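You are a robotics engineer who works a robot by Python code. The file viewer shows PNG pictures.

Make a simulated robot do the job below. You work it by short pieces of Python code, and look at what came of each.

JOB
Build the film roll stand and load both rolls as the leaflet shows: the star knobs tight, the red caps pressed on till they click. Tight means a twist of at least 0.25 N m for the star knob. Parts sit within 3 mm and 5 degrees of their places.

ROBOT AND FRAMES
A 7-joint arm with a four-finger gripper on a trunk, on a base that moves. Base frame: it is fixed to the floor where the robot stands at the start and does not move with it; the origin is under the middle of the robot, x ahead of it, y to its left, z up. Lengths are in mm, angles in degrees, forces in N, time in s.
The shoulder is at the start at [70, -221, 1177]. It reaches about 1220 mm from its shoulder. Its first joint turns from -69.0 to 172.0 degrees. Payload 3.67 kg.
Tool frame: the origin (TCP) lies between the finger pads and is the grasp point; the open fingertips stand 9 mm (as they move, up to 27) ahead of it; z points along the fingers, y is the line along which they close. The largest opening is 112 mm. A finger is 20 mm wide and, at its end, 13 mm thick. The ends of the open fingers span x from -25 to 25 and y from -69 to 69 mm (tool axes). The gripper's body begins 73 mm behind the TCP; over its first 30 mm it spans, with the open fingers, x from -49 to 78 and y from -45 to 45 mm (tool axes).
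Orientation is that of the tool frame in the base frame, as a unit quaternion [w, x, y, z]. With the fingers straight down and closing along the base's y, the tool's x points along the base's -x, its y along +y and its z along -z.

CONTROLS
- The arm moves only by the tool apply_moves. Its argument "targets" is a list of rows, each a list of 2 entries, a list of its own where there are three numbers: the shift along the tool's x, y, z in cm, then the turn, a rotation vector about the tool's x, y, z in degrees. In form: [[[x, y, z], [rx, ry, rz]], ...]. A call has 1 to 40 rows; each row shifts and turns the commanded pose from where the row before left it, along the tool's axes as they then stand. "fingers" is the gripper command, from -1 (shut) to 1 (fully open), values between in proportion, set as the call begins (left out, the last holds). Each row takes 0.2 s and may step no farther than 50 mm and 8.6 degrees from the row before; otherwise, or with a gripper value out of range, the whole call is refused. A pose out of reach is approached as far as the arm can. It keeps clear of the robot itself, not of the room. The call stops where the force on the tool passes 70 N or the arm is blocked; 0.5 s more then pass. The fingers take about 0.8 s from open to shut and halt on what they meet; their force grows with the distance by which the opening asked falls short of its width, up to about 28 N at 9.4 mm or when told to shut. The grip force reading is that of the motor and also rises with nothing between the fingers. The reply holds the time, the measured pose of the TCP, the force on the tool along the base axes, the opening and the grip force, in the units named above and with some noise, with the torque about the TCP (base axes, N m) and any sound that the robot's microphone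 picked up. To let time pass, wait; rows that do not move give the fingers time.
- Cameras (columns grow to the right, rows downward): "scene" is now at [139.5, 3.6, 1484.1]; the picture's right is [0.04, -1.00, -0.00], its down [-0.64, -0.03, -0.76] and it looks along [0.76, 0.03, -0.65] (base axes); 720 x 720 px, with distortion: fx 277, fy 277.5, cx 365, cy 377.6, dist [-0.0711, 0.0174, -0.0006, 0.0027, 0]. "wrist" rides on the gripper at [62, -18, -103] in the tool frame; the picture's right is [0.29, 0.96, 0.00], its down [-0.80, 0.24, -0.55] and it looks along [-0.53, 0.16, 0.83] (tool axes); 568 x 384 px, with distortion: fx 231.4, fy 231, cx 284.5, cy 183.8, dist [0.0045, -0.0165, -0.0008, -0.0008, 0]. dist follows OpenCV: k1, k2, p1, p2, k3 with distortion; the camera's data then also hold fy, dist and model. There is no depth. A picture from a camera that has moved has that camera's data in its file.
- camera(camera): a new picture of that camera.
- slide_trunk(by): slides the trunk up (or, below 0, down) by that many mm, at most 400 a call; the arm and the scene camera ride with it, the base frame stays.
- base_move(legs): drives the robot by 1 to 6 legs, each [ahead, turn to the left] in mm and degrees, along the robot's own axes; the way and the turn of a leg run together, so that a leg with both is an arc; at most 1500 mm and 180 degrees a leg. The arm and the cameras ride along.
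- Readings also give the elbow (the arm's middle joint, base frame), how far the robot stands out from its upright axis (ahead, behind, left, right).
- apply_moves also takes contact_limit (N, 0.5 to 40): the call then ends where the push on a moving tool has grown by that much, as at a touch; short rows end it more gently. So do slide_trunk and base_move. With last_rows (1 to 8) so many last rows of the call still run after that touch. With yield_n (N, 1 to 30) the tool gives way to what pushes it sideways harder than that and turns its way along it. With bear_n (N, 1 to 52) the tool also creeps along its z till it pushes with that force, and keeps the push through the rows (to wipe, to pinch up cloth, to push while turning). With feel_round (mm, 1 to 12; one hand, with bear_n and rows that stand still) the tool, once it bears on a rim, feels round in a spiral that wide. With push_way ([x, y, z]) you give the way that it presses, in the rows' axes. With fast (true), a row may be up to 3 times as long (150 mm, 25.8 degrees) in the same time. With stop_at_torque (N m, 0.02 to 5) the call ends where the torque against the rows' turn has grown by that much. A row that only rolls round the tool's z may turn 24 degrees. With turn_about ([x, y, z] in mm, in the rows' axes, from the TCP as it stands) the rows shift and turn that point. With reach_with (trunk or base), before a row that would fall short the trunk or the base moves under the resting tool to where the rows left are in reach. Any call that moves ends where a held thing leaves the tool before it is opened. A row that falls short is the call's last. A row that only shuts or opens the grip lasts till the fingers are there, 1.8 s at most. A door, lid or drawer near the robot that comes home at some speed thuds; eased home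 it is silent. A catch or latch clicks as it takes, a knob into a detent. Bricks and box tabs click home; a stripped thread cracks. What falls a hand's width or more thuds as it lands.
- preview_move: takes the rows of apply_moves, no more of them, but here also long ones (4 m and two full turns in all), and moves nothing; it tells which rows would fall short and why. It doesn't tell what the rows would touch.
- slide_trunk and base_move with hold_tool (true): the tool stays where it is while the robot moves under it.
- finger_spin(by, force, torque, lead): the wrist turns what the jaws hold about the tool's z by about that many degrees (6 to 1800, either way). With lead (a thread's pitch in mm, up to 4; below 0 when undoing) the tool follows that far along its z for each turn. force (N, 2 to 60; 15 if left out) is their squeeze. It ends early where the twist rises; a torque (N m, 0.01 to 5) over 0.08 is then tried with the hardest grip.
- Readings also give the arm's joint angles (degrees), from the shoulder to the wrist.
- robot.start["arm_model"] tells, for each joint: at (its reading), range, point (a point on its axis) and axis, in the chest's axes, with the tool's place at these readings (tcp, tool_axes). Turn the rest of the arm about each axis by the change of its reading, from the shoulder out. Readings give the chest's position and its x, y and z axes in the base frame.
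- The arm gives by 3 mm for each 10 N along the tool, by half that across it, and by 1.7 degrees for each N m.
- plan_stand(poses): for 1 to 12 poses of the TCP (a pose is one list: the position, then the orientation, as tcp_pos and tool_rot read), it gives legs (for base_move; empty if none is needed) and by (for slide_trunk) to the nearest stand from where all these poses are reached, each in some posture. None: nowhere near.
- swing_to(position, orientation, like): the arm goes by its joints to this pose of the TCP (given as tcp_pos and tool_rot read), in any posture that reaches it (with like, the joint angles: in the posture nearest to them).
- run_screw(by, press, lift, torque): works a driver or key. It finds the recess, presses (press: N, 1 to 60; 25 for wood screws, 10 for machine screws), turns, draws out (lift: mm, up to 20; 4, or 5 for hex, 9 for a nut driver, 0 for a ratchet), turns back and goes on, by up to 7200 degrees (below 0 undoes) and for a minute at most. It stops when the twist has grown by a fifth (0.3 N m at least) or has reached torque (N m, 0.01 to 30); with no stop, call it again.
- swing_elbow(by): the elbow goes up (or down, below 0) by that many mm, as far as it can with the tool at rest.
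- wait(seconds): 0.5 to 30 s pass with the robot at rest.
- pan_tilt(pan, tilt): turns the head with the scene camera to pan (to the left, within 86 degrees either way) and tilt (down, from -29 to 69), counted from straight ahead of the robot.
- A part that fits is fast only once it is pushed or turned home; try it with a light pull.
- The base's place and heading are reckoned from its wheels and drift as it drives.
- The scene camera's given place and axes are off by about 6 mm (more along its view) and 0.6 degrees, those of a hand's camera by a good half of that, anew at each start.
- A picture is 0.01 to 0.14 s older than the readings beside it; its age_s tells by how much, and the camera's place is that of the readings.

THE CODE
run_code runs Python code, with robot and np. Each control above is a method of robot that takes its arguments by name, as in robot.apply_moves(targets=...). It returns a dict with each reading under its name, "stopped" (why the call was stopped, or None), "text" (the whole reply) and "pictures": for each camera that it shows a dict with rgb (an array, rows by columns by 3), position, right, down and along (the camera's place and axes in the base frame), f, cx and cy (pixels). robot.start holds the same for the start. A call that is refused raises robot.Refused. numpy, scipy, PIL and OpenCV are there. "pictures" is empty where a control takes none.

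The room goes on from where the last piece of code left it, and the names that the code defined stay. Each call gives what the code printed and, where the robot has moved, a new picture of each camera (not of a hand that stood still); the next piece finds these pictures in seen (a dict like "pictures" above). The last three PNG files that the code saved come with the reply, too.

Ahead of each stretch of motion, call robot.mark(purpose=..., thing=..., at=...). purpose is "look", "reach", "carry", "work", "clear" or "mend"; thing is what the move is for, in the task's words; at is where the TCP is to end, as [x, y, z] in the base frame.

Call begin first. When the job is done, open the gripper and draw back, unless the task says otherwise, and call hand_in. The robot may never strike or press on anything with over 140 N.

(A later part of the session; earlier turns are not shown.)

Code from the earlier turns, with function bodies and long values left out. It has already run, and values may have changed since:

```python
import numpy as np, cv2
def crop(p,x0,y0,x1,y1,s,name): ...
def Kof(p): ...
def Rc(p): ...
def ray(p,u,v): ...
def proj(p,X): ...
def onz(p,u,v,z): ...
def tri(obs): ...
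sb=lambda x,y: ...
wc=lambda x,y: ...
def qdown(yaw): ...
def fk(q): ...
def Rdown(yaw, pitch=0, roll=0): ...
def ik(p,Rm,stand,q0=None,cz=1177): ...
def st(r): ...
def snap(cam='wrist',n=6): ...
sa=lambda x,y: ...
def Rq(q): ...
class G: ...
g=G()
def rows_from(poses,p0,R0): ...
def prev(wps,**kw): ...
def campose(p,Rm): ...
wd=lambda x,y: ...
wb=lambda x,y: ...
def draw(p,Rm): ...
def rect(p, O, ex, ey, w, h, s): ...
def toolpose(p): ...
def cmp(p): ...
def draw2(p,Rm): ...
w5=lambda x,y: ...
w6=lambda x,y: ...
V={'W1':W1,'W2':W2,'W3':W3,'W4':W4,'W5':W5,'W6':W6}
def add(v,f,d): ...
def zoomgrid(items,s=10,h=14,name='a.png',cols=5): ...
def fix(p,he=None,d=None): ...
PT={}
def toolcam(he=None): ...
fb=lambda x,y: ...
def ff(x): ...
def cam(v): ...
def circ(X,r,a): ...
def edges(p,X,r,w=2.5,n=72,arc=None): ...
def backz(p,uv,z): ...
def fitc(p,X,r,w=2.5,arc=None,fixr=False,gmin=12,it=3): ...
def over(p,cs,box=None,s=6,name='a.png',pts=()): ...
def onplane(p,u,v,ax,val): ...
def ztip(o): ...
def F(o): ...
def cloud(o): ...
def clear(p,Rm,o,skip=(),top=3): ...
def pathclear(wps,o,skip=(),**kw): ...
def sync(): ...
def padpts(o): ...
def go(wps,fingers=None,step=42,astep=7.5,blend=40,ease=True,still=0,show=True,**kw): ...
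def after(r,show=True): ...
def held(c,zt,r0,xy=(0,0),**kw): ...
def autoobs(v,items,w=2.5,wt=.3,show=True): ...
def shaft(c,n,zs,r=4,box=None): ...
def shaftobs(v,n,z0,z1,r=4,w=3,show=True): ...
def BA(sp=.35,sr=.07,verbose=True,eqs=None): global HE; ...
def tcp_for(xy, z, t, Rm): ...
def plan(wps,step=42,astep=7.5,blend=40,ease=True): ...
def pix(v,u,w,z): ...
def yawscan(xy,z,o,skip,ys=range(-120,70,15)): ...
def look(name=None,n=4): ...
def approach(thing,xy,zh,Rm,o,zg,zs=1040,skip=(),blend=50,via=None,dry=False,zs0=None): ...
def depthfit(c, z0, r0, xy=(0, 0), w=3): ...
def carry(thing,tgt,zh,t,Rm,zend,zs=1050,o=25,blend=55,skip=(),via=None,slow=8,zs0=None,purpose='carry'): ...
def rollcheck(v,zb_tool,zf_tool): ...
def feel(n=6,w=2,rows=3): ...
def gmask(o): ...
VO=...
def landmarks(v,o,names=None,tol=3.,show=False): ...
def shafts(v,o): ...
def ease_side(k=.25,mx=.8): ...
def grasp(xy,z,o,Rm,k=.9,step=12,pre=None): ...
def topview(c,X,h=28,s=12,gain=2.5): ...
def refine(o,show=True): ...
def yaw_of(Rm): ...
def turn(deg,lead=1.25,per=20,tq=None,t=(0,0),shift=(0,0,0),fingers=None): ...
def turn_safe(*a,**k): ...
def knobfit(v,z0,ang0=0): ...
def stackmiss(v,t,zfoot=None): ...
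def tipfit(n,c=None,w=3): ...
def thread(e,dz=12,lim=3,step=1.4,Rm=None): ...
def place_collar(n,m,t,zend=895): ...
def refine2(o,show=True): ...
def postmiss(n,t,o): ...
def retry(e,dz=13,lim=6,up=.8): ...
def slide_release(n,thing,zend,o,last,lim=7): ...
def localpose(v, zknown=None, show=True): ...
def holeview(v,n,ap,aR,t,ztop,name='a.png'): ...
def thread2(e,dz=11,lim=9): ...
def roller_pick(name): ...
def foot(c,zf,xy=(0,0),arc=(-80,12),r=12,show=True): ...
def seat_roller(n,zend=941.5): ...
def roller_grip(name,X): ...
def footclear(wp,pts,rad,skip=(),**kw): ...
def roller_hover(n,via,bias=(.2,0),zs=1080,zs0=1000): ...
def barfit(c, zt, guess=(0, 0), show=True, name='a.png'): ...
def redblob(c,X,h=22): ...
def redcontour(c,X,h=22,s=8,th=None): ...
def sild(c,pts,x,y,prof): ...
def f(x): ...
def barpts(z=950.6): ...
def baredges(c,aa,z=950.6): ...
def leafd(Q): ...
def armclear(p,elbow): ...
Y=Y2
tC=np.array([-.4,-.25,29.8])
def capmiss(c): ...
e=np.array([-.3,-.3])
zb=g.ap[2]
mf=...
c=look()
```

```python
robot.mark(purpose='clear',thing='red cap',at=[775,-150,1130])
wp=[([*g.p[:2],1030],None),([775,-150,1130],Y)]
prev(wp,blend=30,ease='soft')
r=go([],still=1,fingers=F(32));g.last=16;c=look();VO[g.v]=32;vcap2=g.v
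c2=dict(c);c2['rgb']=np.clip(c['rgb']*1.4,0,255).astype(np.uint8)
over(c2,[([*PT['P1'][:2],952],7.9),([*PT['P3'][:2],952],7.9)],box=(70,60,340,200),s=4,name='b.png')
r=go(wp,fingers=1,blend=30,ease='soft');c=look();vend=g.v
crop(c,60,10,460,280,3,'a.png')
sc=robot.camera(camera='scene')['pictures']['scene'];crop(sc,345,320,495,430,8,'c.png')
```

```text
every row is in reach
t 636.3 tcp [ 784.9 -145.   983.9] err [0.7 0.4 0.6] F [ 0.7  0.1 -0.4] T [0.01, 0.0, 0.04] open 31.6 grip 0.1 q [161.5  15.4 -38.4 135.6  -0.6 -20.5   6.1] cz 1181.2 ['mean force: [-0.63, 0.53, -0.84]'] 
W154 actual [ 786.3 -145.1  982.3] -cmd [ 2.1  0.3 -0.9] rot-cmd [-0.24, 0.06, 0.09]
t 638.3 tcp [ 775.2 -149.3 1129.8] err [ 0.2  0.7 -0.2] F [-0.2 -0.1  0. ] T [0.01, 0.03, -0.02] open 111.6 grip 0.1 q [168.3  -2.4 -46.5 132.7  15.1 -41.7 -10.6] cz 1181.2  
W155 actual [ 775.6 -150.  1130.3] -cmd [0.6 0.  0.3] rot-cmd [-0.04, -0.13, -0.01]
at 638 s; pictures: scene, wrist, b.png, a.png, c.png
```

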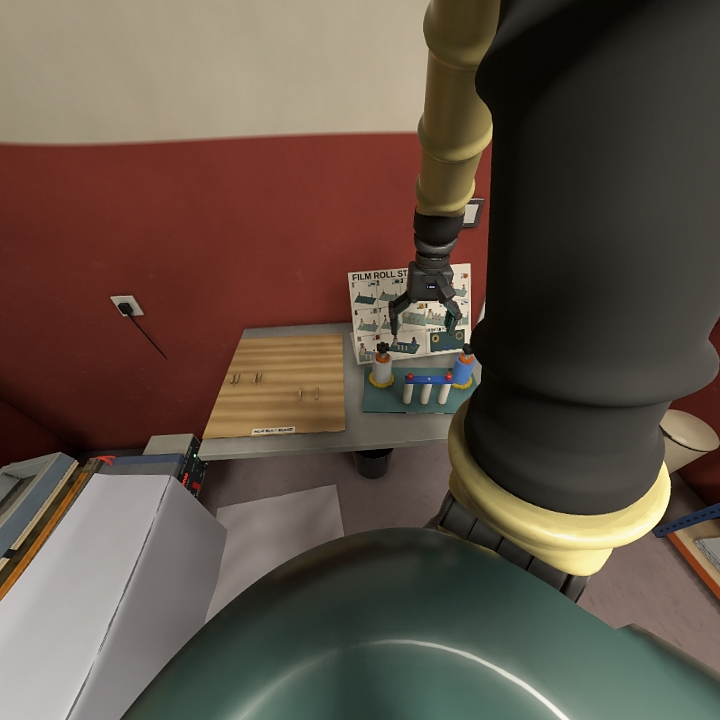

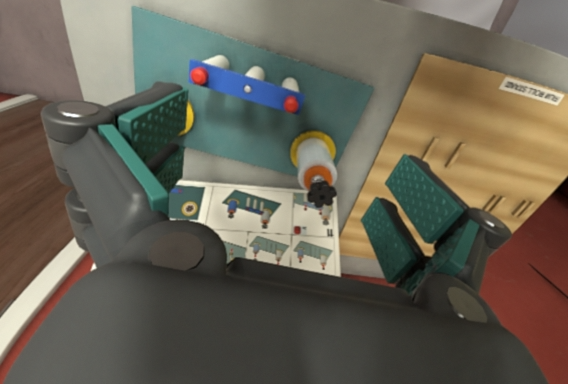

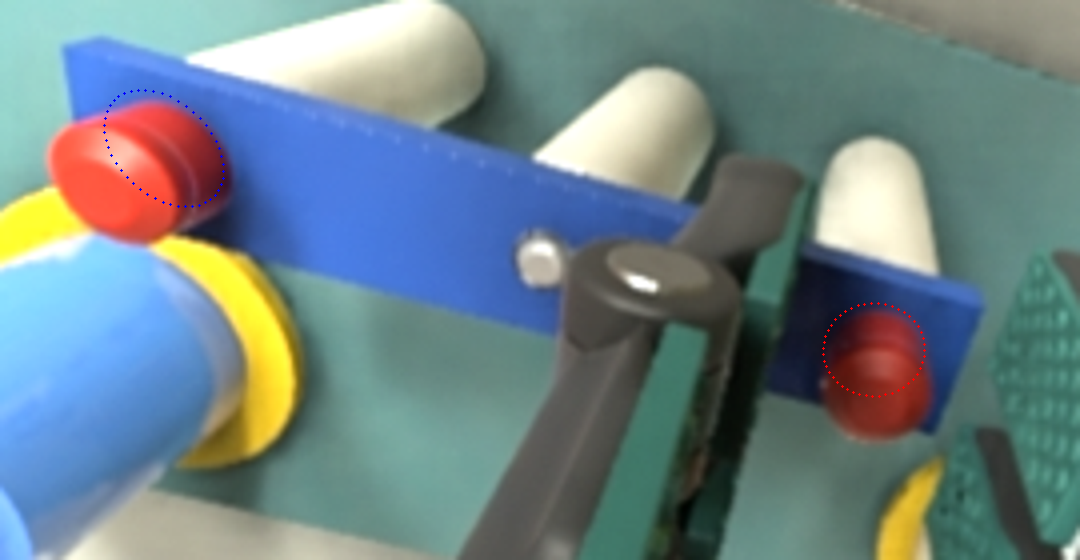

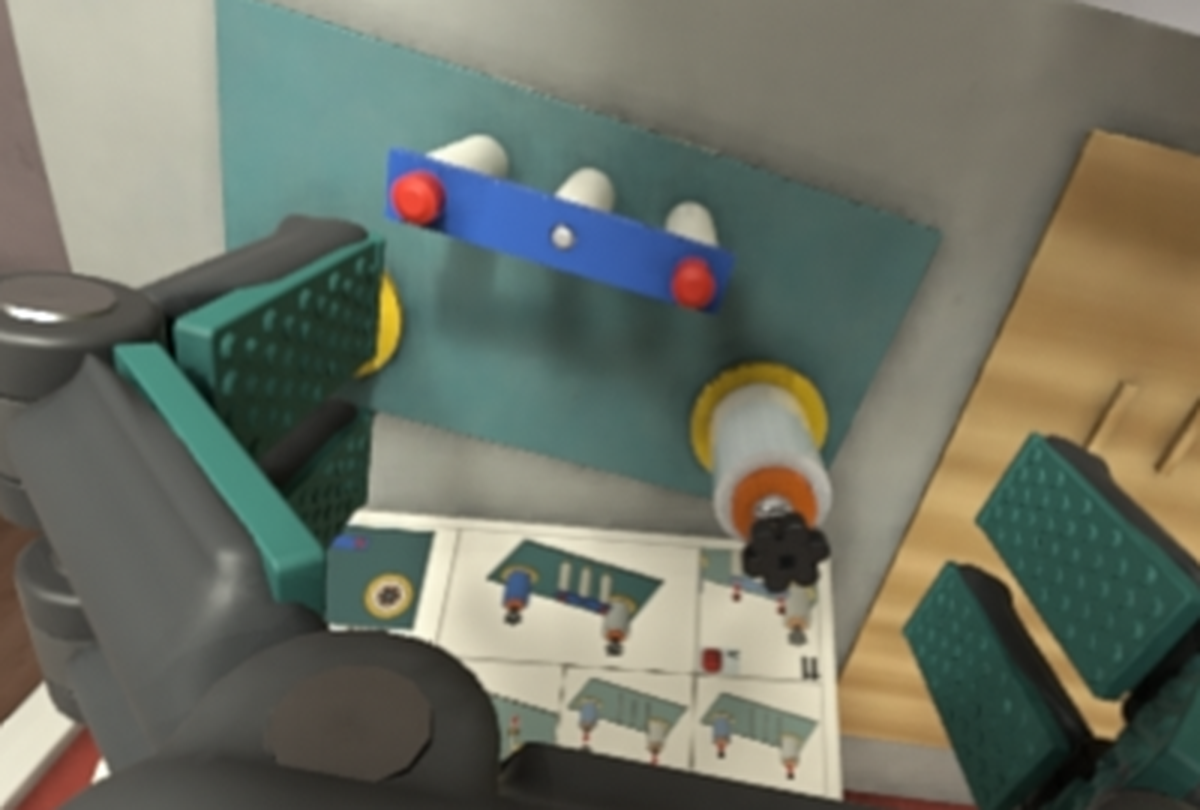

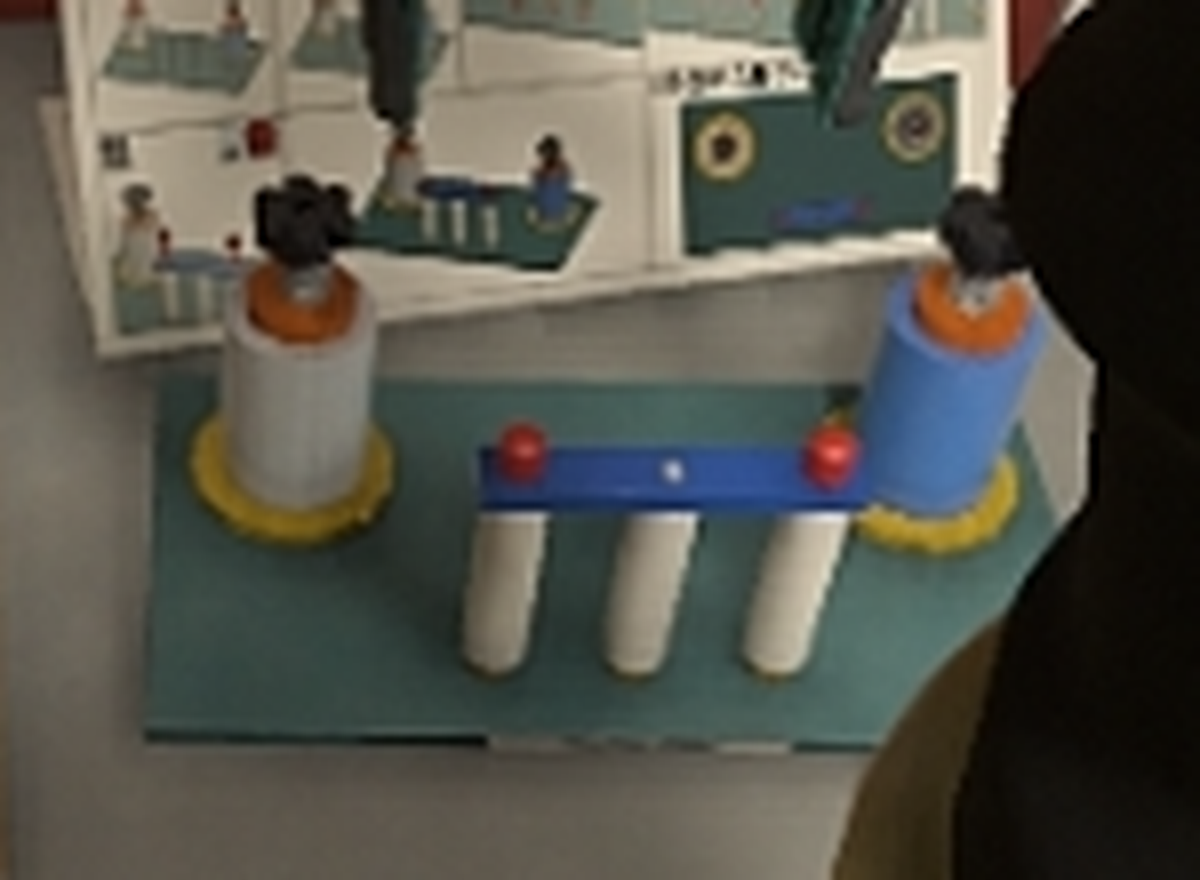

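Request:
hand_in()

```text
Handed in.
```

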